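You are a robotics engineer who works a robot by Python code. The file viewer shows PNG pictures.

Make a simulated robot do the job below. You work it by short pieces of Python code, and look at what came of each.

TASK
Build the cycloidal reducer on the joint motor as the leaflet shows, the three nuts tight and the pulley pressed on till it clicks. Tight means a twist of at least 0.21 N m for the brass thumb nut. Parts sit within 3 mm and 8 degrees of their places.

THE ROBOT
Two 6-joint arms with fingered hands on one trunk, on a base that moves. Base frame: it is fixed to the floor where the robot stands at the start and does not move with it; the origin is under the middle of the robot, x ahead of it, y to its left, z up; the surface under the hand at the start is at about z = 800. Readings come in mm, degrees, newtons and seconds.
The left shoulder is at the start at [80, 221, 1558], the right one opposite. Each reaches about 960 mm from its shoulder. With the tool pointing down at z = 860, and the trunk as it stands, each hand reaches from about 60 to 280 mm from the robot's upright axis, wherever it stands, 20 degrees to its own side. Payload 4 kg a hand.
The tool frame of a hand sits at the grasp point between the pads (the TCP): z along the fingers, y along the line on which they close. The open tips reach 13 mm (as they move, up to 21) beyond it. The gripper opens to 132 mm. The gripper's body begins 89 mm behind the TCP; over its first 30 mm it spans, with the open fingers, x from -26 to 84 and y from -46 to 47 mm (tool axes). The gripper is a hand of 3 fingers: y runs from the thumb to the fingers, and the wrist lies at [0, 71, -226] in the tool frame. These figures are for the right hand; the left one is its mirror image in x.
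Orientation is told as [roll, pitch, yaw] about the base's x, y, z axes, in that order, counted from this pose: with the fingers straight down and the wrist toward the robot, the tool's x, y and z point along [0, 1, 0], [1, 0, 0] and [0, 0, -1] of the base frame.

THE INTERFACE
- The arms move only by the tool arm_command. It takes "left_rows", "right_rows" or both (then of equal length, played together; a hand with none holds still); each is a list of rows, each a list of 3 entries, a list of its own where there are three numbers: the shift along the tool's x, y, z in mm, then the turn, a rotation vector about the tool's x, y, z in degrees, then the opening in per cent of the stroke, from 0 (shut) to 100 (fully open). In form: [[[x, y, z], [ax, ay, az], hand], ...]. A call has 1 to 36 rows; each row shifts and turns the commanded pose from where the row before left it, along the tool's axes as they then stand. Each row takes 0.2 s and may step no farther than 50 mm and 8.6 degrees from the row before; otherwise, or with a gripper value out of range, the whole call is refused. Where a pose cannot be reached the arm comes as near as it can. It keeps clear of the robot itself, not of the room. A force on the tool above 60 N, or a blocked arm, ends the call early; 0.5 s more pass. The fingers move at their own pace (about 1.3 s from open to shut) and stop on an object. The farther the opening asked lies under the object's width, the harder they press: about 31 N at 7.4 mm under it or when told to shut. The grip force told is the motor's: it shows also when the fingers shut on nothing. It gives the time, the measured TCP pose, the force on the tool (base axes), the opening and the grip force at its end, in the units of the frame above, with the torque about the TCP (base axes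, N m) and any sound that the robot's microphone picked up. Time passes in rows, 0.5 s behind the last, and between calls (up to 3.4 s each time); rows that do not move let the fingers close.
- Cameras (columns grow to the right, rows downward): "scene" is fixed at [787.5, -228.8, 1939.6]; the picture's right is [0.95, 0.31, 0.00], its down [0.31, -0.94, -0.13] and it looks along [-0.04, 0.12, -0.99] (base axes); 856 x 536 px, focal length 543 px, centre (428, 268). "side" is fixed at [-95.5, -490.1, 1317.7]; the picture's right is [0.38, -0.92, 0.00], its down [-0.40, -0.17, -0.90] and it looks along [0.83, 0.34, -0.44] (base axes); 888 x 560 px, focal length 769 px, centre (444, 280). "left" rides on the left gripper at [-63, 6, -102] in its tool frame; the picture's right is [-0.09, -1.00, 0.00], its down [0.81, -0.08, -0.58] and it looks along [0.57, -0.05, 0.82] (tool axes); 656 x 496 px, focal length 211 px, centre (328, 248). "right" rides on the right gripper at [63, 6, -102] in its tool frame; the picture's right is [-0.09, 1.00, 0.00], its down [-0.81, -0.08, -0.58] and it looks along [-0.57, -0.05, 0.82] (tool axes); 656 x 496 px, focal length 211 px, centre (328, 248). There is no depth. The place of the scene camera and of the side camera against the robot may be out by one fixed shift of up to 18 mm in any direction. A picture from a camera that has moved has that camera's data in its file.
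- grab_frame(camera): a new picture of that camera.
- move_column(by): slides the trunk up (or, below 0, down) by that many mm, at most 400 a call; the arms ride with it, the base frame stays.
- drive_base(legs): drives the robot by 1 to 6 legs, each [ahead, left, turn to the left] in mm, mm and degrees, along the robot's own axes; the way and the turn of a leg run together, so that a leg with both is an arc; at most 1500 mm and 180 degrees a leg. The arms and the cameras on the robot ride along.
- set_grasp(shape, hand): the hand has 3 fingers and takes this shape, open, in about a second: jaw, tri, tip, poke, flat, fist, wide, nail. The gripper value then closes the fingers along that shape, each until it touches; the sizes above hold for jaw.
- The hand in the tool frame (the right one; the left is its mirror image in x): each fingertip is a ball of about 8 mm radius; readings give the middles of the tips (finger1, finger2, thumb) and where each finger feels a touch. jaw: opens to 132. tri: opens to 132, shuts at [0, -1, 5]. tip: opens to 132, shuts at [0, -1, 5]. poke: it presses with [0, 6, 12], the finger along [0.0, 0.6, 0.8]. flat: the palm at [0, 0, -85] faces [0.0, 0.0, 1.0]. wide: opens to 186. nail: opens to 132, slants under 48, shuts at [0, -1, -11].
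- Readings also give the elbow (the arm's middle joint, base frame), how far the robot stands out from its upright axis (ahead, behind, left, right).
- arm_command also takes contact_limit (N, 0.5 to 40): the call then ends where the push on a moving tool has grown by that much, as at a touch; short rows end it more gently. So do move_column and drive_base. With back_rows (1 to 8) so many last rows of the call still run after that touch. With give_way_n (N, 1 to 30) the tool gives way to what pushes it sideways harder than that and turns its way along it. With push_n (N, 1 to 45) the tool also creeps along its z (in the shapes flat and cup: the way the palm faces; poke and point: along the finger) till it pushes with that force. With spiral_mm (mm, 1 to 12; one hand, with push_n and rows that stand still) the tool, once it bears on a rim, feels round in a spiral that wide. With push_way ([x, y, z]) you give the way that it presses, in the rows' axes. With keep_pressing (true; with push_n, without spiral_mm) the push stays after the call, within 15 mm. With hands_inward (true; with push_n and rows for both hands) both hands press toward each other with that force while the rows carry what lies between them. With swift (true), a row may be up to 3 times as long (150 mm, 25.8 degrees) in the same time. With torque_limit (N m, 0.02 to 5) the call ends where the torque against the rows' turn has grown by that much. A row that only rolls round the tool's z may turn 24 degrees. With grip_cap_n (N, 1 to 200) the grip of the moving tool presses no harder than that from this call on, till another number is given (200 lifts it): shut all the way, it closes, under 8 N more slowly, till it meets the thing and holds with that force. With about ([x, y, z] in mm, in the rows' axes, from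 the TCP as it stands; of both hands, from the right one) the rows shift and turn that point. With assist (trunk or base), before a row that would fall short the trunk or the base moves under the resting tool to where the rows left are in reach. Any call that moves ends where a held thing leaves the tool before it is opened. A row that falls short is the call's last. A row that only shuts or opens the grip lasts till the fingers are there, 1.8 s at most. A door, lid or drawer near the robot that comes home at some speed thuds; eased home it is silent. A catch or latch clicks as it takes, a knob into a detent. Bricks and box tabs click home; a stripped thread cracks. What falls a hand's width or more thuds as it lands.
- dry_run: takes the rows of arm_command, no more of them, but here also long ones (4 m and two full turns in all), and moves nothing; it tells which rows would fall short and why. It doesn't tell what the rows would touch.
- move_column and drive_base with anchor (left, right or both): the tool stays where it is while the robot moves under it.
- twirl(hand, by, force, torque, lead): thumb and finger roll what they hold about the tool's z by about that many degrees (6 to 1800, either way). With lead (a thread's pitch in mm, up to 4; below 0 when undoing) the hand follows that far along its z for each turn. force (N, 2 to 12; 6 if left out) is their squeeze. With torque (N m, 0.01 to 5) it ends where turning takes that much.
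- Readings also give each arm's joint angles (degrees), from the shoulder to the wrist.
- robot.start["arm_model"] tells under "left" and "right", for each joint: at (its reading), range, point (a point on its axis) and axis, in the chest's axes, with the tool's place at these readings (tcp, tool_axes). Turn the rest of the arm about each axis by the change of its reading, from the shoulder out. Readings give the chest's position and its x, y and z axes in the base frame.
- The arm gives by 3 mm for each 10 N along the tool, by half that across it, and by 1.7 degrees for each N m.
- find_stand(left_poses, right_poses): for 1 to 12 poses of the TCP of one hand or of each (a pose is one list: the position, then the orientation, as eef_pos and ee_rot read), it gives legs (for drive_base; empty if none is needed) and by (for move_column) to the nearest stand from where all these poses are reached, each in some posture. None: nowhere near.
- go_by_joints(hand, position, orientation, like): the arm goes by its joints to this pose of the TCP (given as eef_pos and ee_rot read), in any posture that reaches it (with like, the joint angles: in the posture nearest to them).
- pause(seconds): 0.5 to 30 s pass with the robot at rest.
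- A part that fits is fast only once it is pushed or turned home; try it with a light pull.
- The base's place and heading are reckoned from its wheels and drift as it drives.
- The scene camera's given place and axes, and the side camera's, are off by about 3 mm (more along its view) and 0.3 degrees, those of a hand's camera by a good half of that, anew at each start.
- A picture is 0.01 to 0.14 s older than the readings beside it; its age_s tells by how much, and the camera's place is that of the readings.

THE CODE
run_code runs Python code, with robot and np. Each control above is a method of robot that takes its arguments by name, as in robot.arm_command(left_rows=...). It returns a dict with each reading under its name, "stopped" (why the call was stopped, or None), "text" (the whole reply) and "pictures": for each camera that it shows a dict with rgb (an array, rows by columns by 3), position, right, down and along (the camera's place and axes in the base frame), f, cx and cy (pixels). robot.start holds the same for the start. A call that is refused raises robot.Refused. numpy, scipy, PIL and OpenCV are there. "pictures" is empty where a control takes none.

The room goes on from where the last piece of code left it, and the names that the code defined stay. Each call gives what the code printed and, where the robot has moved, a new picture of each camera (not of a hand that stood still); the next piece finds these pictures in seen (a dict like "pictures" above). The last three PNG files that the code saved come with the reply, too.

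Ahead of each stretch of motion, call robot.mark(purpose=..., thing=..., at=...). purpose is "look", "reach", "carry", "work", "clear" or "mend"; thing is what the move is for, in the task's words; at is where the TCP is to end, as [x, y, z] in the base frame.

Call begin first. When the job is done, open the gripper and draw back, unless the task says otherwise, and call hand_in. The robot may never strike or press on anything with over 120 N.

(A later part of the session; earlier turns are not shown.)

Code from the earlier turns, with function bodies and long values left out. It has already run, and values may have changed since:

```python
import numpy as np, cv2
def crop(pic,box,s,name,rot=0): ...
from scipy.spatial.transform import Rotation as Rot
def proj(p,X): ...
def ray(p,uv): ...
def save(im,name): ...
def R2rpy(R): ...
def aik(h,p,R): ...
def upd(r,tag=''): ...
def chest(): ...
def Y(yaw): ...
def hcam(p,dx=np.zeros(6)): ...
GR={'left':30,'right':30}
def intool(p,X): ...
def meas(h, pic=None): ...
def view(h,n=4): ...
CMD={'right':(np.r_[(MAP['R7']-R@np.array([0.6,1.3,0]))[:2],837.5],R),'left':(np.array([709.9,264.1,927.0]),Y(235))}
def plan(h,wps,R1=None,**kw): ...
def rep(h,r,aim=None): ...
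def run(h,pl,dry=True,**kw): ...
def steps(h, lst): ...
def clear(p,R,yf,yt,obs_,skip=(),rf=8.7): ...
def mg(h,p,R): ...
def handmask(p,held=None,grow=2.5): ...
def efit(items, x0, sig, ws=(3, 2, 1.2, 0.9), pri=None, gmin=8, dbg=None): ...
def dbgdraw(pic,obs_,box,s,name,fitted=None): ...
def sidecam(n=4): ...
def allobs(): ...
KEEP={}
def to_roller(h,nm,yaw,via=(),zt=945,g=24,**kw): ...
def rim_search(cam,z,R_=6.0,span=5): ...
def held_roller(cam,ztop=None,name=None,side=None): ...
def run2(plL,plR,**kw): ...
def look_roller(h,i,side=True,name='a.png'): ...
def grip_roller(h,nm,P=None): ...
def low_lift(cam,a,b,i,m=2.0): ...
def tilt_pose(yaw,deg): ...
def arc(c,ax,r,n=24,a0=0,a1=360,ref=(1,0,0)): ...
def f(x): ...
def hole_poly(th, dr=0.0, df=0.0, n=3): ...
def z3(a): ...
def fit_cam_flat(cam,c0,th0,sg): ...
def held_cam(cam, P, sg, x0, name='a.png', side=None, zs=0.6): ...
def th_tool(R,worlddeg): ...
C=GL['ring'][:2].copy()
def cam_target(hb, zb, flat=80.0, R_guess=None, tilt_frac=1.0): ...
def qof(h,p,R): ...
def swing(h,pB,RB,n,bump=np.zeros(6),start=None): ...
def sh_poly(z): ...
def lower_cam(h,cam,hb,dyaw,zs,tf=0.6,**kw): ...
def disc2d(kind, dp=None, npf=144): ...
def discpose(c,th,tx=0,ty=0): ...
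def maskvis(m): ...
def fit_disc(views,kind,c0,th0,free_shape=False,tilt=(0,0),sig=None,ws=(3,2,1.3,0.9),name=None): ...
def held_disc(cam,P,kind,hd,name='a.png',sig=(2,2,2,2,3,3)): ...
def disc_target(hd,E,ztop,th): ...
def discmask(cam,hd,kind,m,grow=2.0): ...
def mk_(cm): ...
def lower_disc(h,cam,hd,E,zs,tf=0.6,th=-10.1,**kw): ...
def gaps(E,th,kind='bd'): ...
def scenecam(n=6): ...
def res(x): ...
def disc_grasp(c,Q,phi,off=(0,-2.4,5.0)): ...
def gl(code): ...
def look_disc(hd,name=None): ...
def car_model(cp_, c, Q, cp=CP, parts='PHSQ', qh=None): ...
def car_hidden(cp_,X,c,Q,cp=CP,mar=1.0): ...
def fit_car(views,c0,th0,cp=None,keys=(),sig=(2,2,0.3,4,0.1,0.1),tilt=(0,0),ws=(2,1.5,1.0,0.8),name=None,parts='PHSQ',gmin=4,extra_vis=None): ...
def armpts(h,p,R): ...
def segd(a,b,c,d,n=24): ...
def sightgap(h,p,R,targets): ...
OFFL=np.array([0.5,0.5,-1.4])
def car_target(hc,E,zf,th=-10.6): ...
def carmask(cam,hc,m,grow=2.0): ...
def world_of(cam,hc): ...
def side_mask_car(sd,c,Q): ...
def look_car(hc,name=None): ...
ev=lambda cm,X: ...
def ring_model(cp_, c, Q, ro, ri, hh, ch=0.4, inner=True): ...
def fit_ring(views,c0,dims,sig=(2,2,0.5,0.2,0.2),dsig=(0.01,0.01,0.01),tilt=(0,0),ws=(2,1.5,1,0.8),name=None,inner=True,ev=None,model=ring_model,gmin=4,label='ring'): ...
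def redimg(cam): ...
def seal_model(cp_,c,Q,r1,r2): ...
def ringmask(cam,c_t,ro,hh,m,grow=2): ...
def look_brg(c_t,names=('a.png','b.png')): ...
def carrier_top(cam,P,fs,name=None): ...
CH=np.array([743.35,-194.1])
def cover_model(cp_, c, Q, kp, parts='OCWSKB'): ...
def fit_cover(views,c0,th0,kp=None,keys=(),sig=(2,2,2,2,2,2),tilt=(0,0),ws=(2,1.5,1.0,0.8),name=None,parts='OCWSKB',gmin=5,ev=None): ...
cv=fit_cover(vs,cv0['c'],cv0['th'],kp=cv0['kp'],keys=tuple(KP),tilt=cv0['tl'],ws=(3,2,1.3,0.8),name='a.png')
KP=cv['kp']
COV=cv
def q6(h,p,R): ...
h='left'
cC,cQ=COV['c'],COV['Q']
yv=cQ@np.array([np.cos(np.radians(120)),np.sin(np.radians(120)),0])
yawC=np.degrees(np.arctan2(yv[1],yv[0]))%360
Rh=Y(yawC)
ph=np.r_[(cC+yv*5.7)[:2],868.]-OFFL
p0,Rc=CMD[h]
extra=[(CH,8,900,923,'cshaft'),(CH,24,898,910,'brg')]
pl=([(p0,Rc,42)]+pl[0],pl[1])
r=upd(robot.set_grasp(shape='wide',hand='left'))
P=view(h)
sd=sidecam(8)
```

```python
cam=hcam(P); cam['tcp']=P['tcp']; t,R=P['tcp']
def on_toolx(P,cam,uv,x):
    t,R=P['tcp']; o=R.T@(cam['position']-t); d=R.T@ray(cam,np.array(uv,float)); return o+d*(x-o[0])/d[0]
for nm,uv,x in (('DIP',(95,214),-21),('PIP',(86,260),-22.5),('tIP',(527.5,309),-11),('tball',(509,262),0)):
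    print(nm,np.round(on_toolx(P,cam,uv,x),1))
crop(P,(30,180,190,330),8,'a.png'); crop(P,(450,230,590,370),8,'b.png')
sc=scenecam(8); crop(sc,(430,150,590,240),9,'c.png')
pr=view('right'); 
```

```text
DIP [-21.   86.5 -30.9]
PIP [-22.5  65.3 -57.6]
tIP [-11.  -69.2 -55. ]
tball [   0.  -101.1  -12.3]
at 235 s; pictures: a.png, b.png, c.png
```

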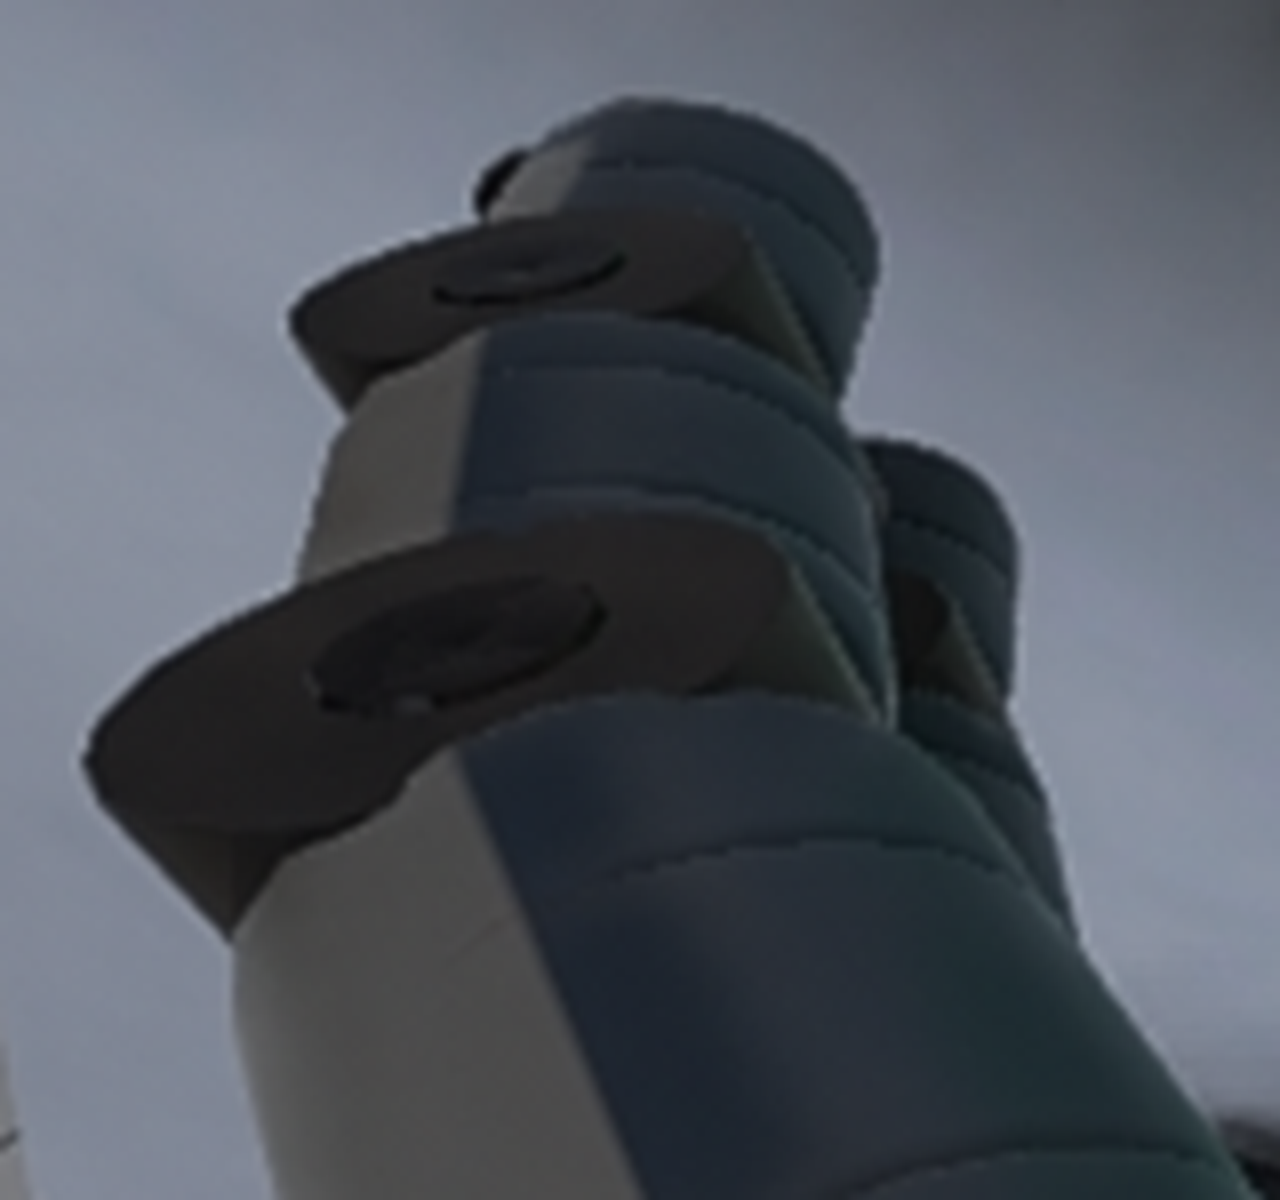

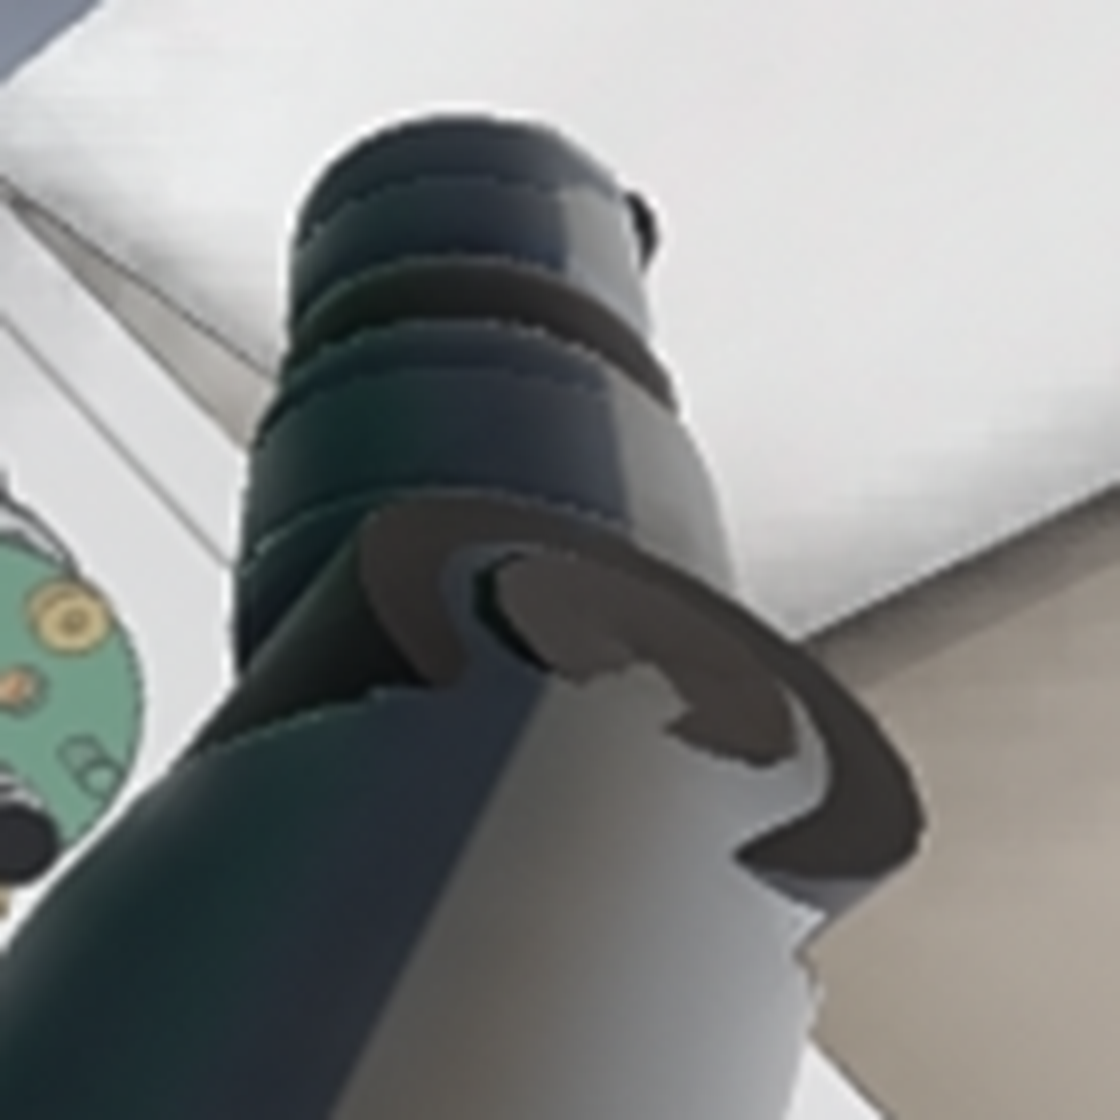

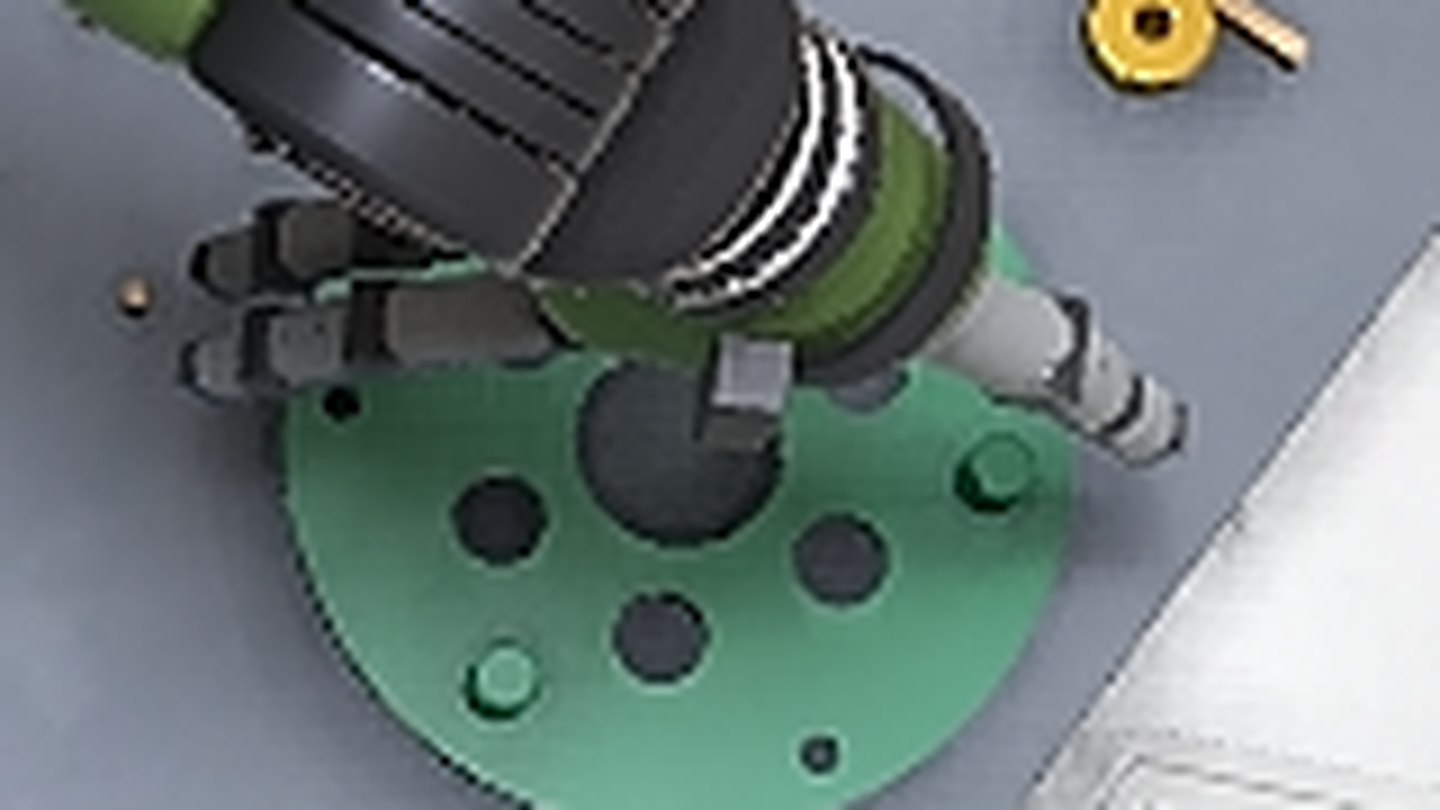

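```python
f_=fit_cover([(cam,handmask(P,None,6),0.01)],COV['c'],COV['th'],tilt=COV['tl'],sig=(2,2,2,0.5,0.3,0.3),ws=(3,2,1.2,0.8),parts='OCWSK')
e_=lambda a:np.array([np.cos(np.radians(a)),np.sin(np.radians(a)),0])
Wl=46*e_(30); Kl=72*e_(180); ul=(Kl-Wl)/np.linalg.norm(Kl-Wl); print('span',np.linalg.norm(Kl-Wl))
Tb=Wl+ul*1.2+[0,0,-1.3]; Fb=Kl+ul*12.3+[0,0,11.3]; span=np.linalg.norm(Fb-Tb); gC=80+(span-122.0)/1.32; print('tips',span,'opening',gC)
yl=(Fb-Tb)/span; xl=np.cross(yl,[0,0,-1.]); xl/=np.linalg.norm(xl); Rl=np.stack([xl,yl,np.cross(xl,yl)],1)
Rl=Rl@Rot.from_rotvec([-np.arctan(0.8/span),0,0]).as_matrix()
Tt=np.array([0,-span/2-0.5,4.6]); pl_=Tb-Rl@Tt
print('finger check',pl_+Rl@np.array([0,span/2-0.5,5.4])-Fb)
def cover_grasp(c,Q): return c+Q@pl_,Q@Rl
pgC,RgC=cover_grasp(COV['c'],COV['Q']); print(pgC,R2rpy(RgC),mg(h,pgC,RgC))
# pose when set on the studs
for z in (935,917,904):
    p_,R_=cover_grasp(np.r_[C,z],discpose([0,0,0],20.0)[1]); print(np.round(p_,1),np.round(R2rpy(R_),1),mg(h,p_,R_))
phC=pgC+[0,0,30]-OFFL
```

```text
cover top [855.95, 98.48, 820.22] th 71.33 tilt [0.85, 2.57] sd [0.03, 0.03, 0.06, 0.03, 0.06, 0.07] {} cams [-0.0, 0.0, -0.0] rms 0.15 n 409
span 114.17772232212431
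tips 125.90976018648944 opening 82.96193953521927
finger check [-0. -0.  0.]
[839.5  81.  830.3] [ -2.7  -5.5 -96.8] 22.541416633792068
[ 719.6 -191.2  945. ] [   0.    -6.1 -148.4] 17.59760137870738
[ 719.6 -191.2  927. ] [   0.    -6.1 -148.4] 20.039374551782828
[ 719.6 -191.2  914. ] [   0.    -6.1 -148.4] 21.835090606686364
at 235 s; pictures: none, as the robot has not moved
```

```python
robot.mark(purpose='reach',thing='green cover',at=[float(x) for x in pgC])
r=upd(robot.set_grasp(shape='jaw',hand='left')); GR[h]=100
pl=plan(h,[phC],RgC,g=83,g_win=(0,0.9),rot_win=(0,1),n=12)
for p,R,g in pl[0]:
    y=8+66*g/100
    print(np.round(p,1),round(g),'mg %.1f'%mg(h,p,R),clear(p,R,y,-y-1,allobs()),end=' | ')
print()
r=run(h,pl)
P=view(h); KEEP['cv1']=P; cam=hcam(P); cam['tcp']=P['tcp']; t,R=P['tcp']
f_=fit_cover([(cam,handmask(P,None,3),0.01)],COV['c'],COV['th'],tilt=COV['tl'],sig=(2,2,2,0.5,0.3,0.3),ws=(3,2,1.2,0.8),parts='OCWSK',name='a.png')
def cov_report(P,f_):
    c,Q=f_['c'],f_['Q']; t,R=P['tcp']
    print('window top in tool',np.round(intool(P,c+Q@Wl),2),'knob base',np.round(intool(P,c+Q@Kl),2),'want',np.round(Rl.T@(Wl-pl_),2),np.round(Rl.T@(Kl-pl_),2),'tips',P['tips'].tolist())
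    pg_,Rg_=cover_grasp(c,Q); print('to go (world)',np.round(pg_-t,2),'turn',np.round(np.degrees(Rot.from_matrix(Rg_@R.T).as_rotvec()),2)); return pg_,Rg_
pg_,Rg_=cov_report(P,f_)
sd=sidecam(8); crop(sd,(265,170,395,290),9,'b.png')
```

```text
[849.6  97.4 869.2] 98 mg 29.7 (np.float64(22.117692117261118), 'k2') | [849.   96.5 868.8] 97 mg 35.6 (np.float64(21.400322415586775), 'k2') | [848.1  95.1 868.2] 95 mg 42.2 (np.float64(21.871502024081522), 'k2') | [847.   93.3 867.4] 94 mg 47.5 (np.float64(24.22502103884072), 'k2') | [845.8  91.3 866.5] 92 mg 43.1 (np.float64(24.69873356917724), 'cov') | [844.4  89.1 865.6] 91 mg 38.4 (np.float64(23.046882700412812), 'cov') | [843.1  87.  864.6] 89 mg 33.9 (np.float64(21.047332733326474), 'k3') | [841.8  85.  863.7] 87 mg 29.5 (np.float64(19.219223573849188), 'k3') | [840.7  83.2 862.9] 86 mg 25.6 (np.float64(18.385024441539976), 'k3') | [839.8  81.8 862.3] 84 mg 22.3 (np.float64(17.89804359293605), 'cov') | [839.2  80.8 861.9] 83 mg 19.6 (np.float64(17.27790766519313), 'cov') | [839.   80.5 861.7] 83 mg 17.7 (np.float64(16.944421202093782), 'cov') | 
t 239.4 left meas [837.8, 78.7, 863.7] rpy [-2.4, -5.8, -97.1] meas-aim [-1.2, -1.8, 2.0] F [-0.5, -0.3, 0.2] T [0.0, 0.01, 0.0] gap 107.3 grip 0.0 tips [[-12.3, 59.5, 6.2], [12.0, 61.0, 6.0], [0.3, -59.0, 5.3]] 
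cover top [855.33, 99.31, 820.84] th 71.31 tilt [0.83, 2.59] sd [0.03, 0.04, 0.06, 0.04, 0.07, 0.06] {} cams [0.0, 0.0, -0.0] rms 0.15 n 381
window top in tool [  1.8 -70.2  34.8] knob base [ 2.4 43.3 47.4] want [  0.  -64.5   3.2] [ 0.  49.  15.3] tips [[-12.3, 59.5, 6.2], [12.0, 61.0, 6.0], [0.3, -59.0, 5.3]]
to go (world) [  1.1   2.3 -32.4] turn [0.3 0.2 0.3]
at 239 s; pictures: scene, left, side, a.png, b.png
```

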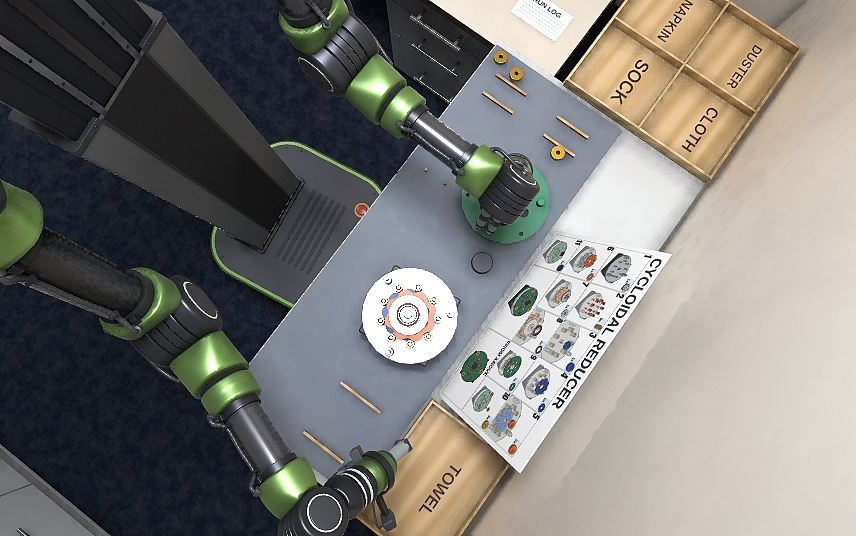

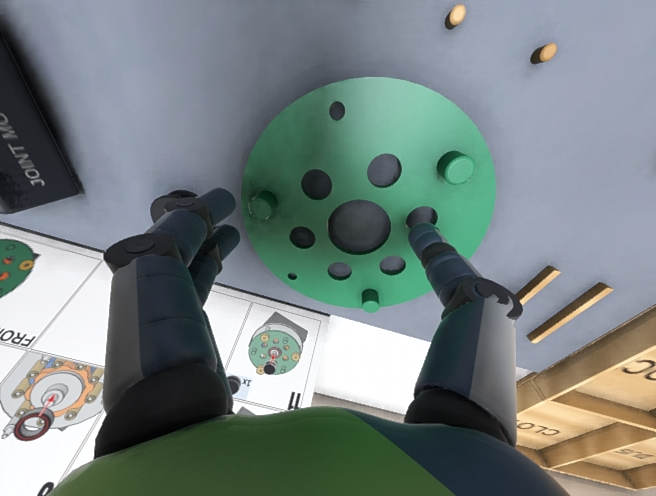

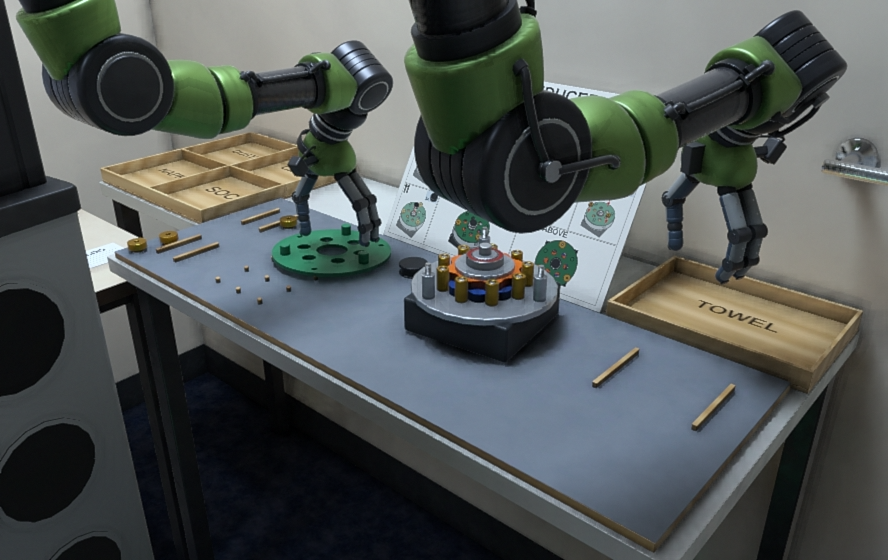

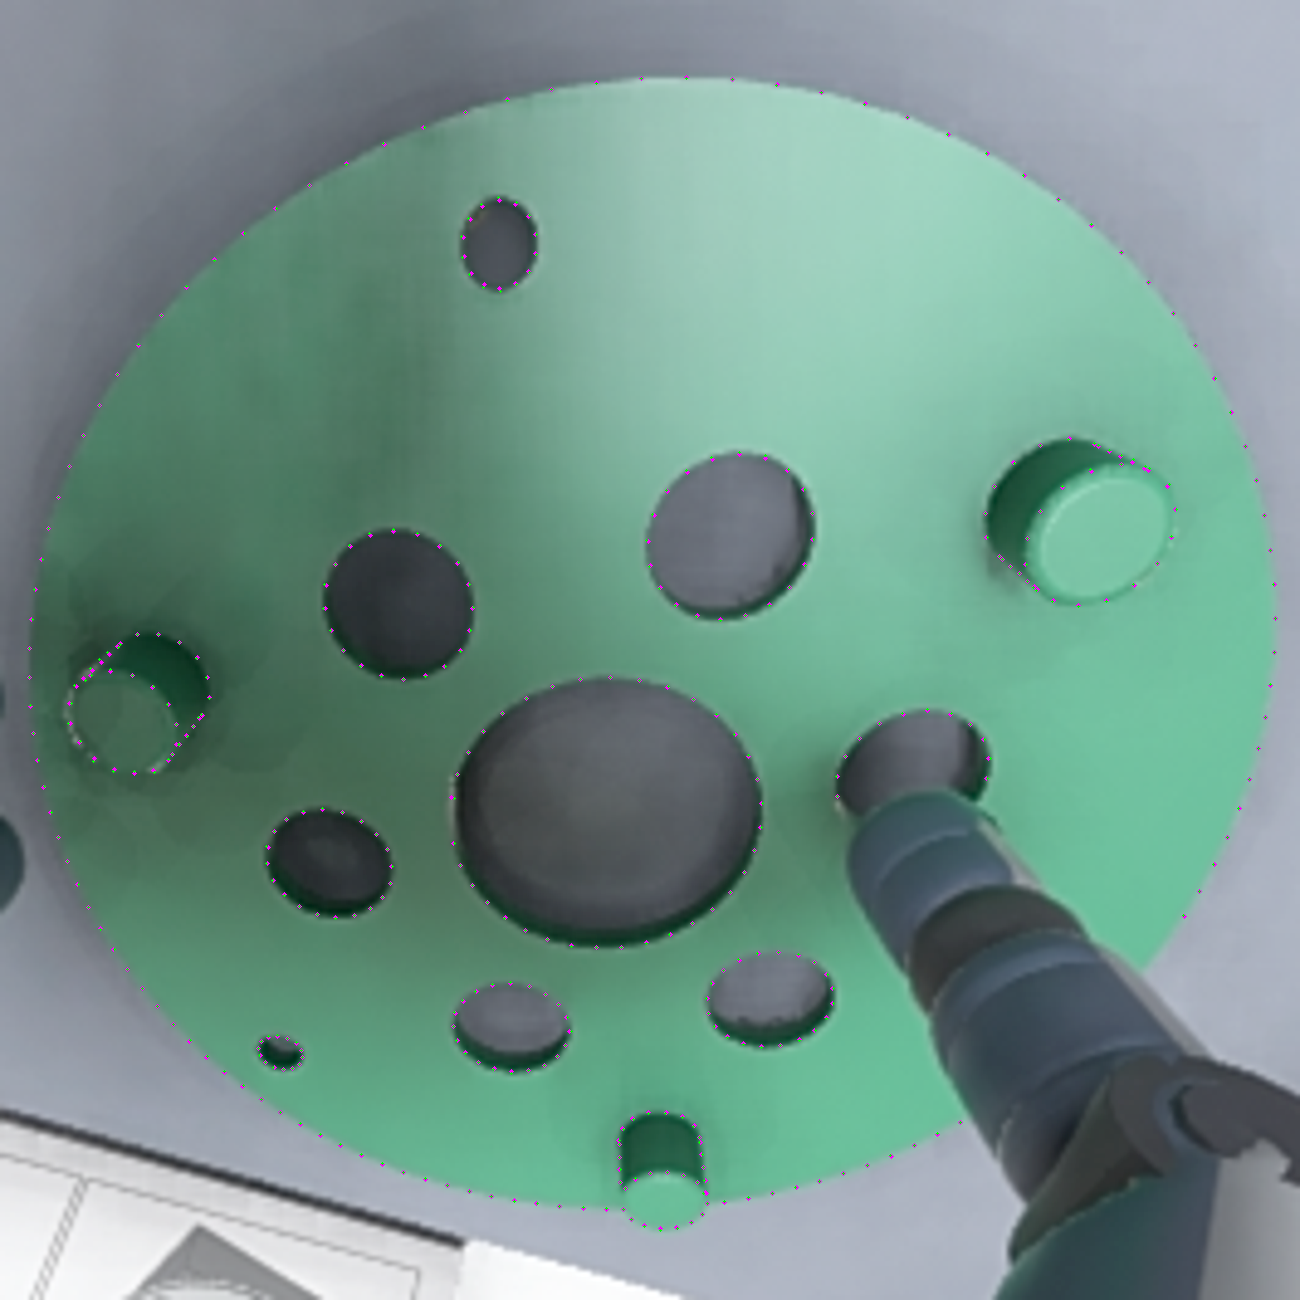

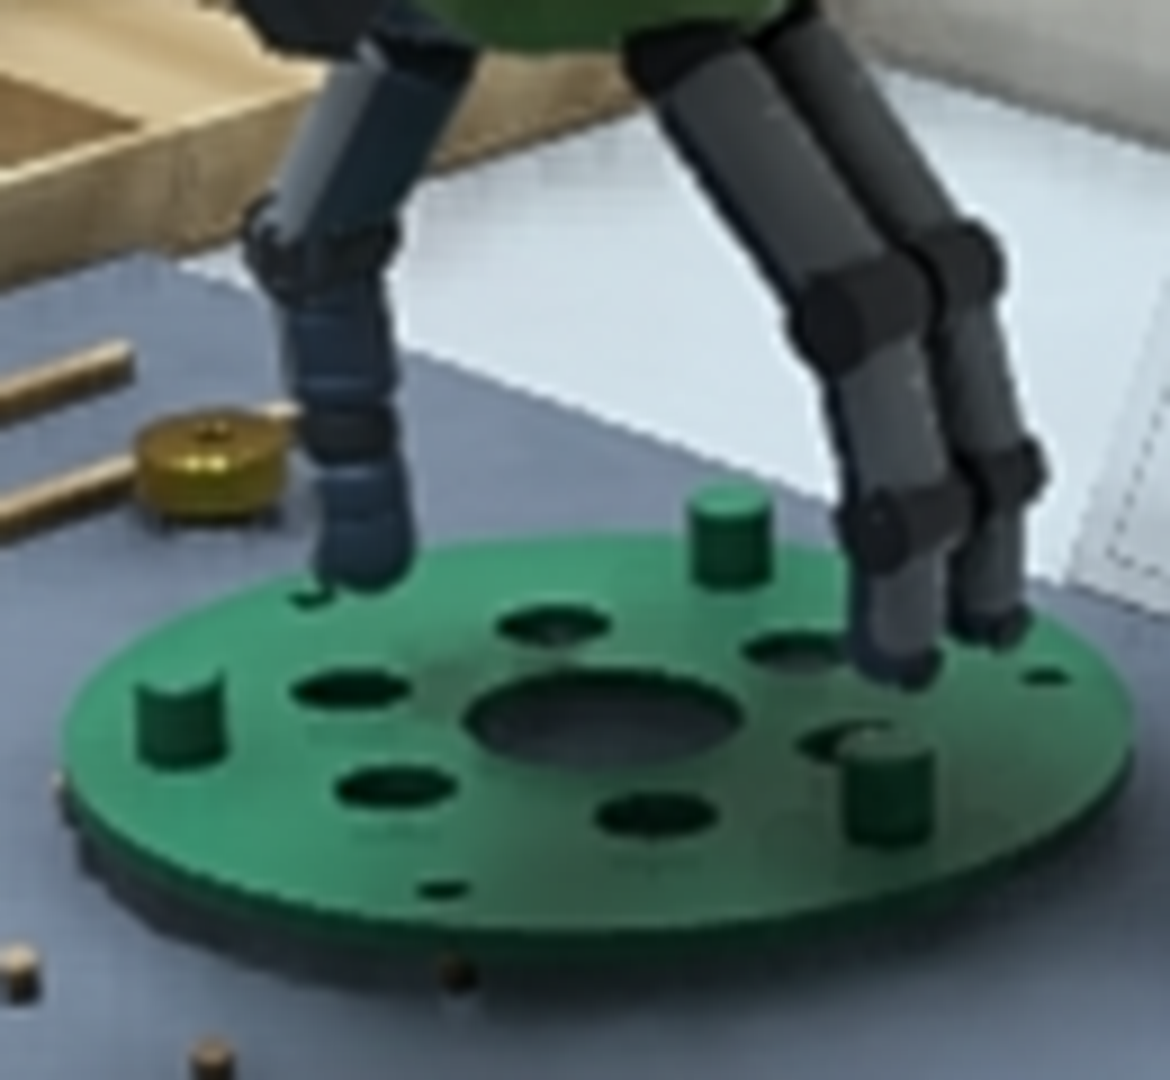

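```python
p0,Rc=CMD[h]; d=pg_-t; R1=Rg_@R.T@Rc
lst=[(p0+np.r_[d[:2]*s2,(d[2]+13.5)*s],R1,g) for s,s2,g in ((0.15,0.4,86.5),(0.42,0.85,86.5),(0.7,1,86.5),(0.9,1,86.5),(1,1,86.5))]
r=run(h,steps(h,lst))
def tipfit(P,cam,name=None):
    t,R=P['tcp']; out=[]; dbgs=[]
    for k,x_ in ((0,-12.),(2,0.)):
        tp=np.array([x_,P['tips'][k][1],P['tips'][k][2]]); sgn=1 if k==0 else -1
        def f(x):
            c=t+R@(tp+[0,x[0],x[1]]); v=c-cam['position']; dd=np.linalg.norm(v); v/=dd; rr=7.9
            ref=R@np.array([0,-sgn*1.0,1.0]); X,T=arc(c-v*rr*rr/dd,v,rr*np.sqrt(1-(rr/dd)**2),24,-65,65,ref=ref); return cam,X,T
        dbg=[]; x,sx,e,n=efit([(P,f,None)],np.zeros(2),[2,0.7],ws=(3,2,1.2),dbg=dbg,gmin=4); out.append(tp+[0,x[0],x[1]])
        u,v=proj(cam,t+R@tp).astype(int); dbgs.append(dbgdraw(P,dbg[0],(u-40,v-40,u+40,v+40),10,None,f(x)))
    if name: save(np.hstack(dbgs),name)
    print('tips by picture',np.round(out,2).tolist()); return out
P=view(h); KEEP['cv2']=P; cam=hcam(P); cam['tcp']=P['tcp']; t,R=P['tcp']
f_=fit_cover([(cam,handmask(P,None,3),0.01)],f_['c'],f_['th'],tilt=f_['tl'],sig=(2,2,2,0.5,0.3,0.3),ws=(3,2,1.2,0.8),parts='OCWSK')
pg_,Rg_=cov_report(P,f_); tf=tipfit(P,cam,'a.png')
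sd=sidecam(8); crop(sd,(265,190,395,290),10,'b.png')
```

```text
t 240.9 left meas [837.4, 80.8, 844.4] rpy [-2.9, -5.3, -96.6] meas-aim [-2.7, -2.0, 1.5] F [0.1, 0.0, -0.7] T [-0.01, 0.03, -0.03] gap 116.4 grip 0.0 tips [[-11.8, 65.2, 5.2], [12.0, 65.3, 6.0], [0.4, -65.2, 4.8]] 
cover top [854.06, 98.51, 819.73] th 71.41 tilt [0.92, 2.66] sd [0.03, 0.04, 0.05, 0.04, 0.06, 0.05] {} cams [0.0, 0.0, 0.0] rms 0.16 n 372
window top in tool [  1.2 -65.2  17.5] knob base [ 1.  48.4 29.2] want [  0.  -64.5   3.2] [ 0.  49.  15.3] tips [[-11.8, 65.2, 5.2], [12.0, 65.3, 6.0], [0.4, -65.2, 4.8]]
to go (world) [  0.3  -0.7 -14.1] turn [-0.2 -0.1 -0.1]
tips by picture [[-12.0, 64.0, 5.6], [0.0, -65.97, 6.17]]
at 241 s; pictures: scene, left, side, a.png, b.png
```

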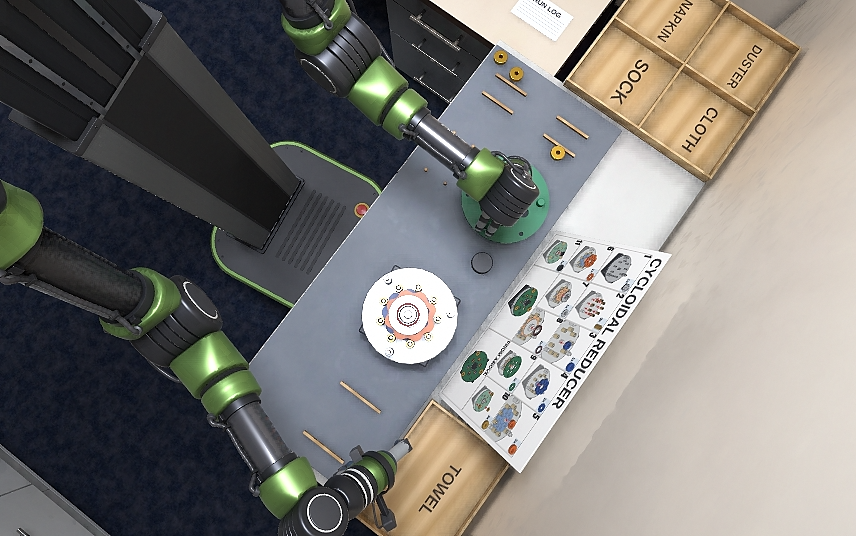

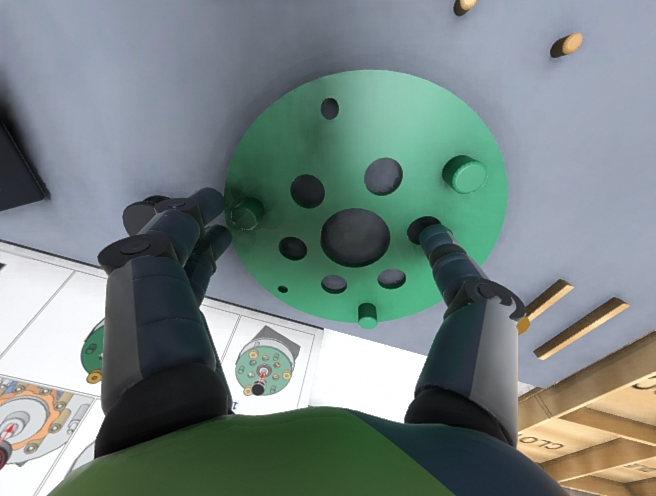

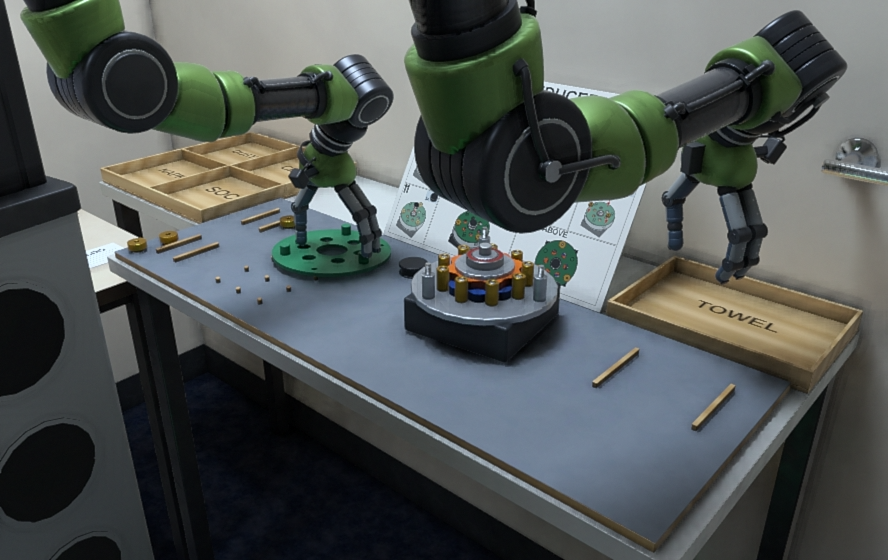

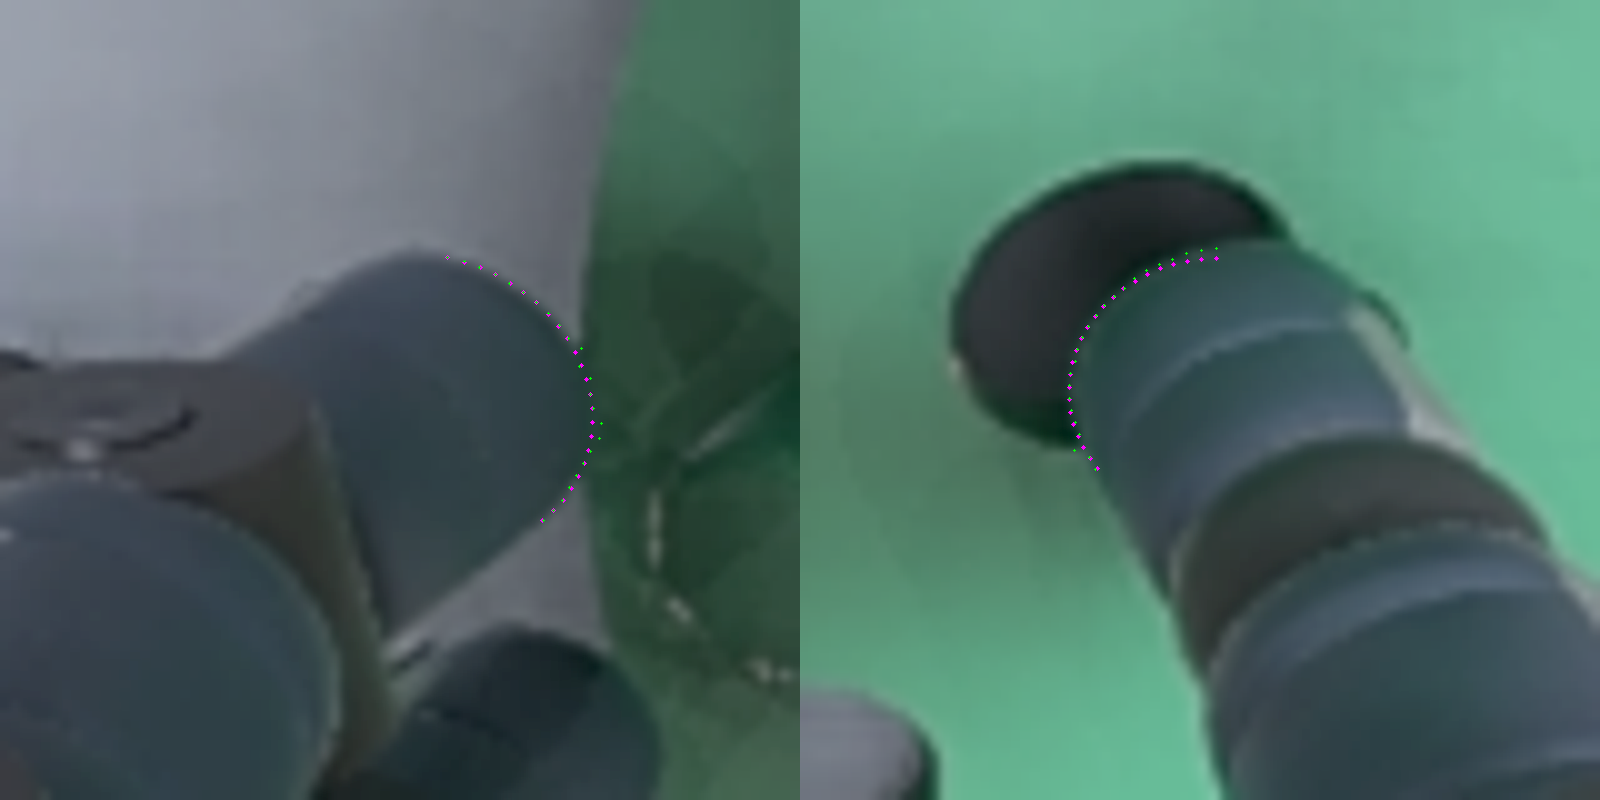

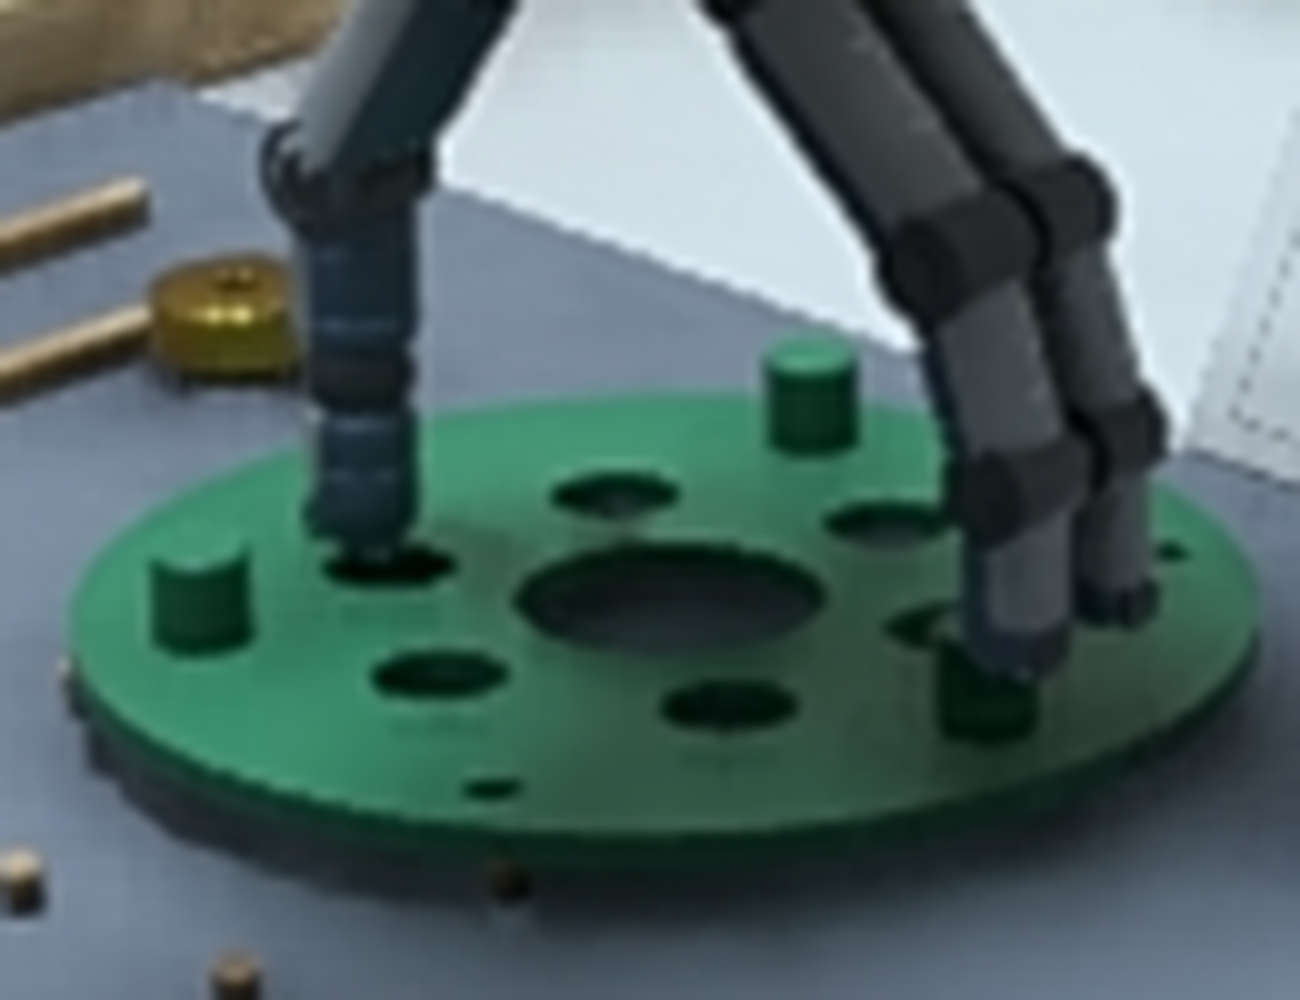

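```python
p0,Rc=CMD[h]; d=R@(intool(P,f_['c']+f_['Q']@Wl)-np.array([0,-66.9,3.5])); print(d)
lst=[(p0+np.r_[d[:2]*s2,d[2]*s],Rc,86.5) for s,s2 in ((0.1,0.6),(0.25,1),(0.45,1),(0.65,1),(0.82,1),(0.93,1),(1,1),(1.06,1))]
r=run(h,steps(h,lst),contact_limit=2.5)
P=view(h); KEEP['cv3']=P; cam=hcam(P); cam['tcp']=P['tcp']; t,R=P['tcp']
f_=fit_cover([(cam,handmask(P,None,3),0.01)],f_['c'],f_['th'],tilt=f_['tl'],sig=(2,2,2,0.5,0.3,0.3),ws=(3,2,1.2,0.8),parts='OCWSK')
pg_,Rg_=cov_report(P,f_)
sd=sidecam(8); crop(sd,(265,190,395,290),10,'b.png'); crop(P,(150,130,520,340),4,'a.png')
```

```text
[  0.2  -3.  -13.8]
t 243.1 left meas [838.8, 77.7, 830.1] rpy [-2.8, -5.2, -96.5] meas-aim [-1.5, -2.1, 1.9] F [-0.2, 0.1, -0.1] T [0.01, -0.03, 0.02] gap 113.9 grip 0.1 tips [[-11.8, 65.2, 5.2], [12.0, 65.3, 6.0], [-0.1, -65.8, 4.5]] 
cover top [855.56, 99.23, 820.8] th 71.45 tilt [0.96, 2.61] sd [0.03, 0.04, 0.04, 0.04, 0.05, 0.05] {} cams [-0.0, -0.0, -0.0] rms 0.16 n 347
window top in tool [  0.1 -67.5   2. ] knob base [-0.1 46.1 13.7] want [  0.  -64.5   3.2] [ 0.  49.  15.3] tips [[-11.8, 65.2, 5.2], [12.0, 65.3, 6.0], [-0.1, -65.8, 4.5]]
to go (world) [0.4 3.1 1.1] turn [-0.3 -0.1 -0.1]
at 243 s; pictures: scene, left, side, b.png, a.png
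```

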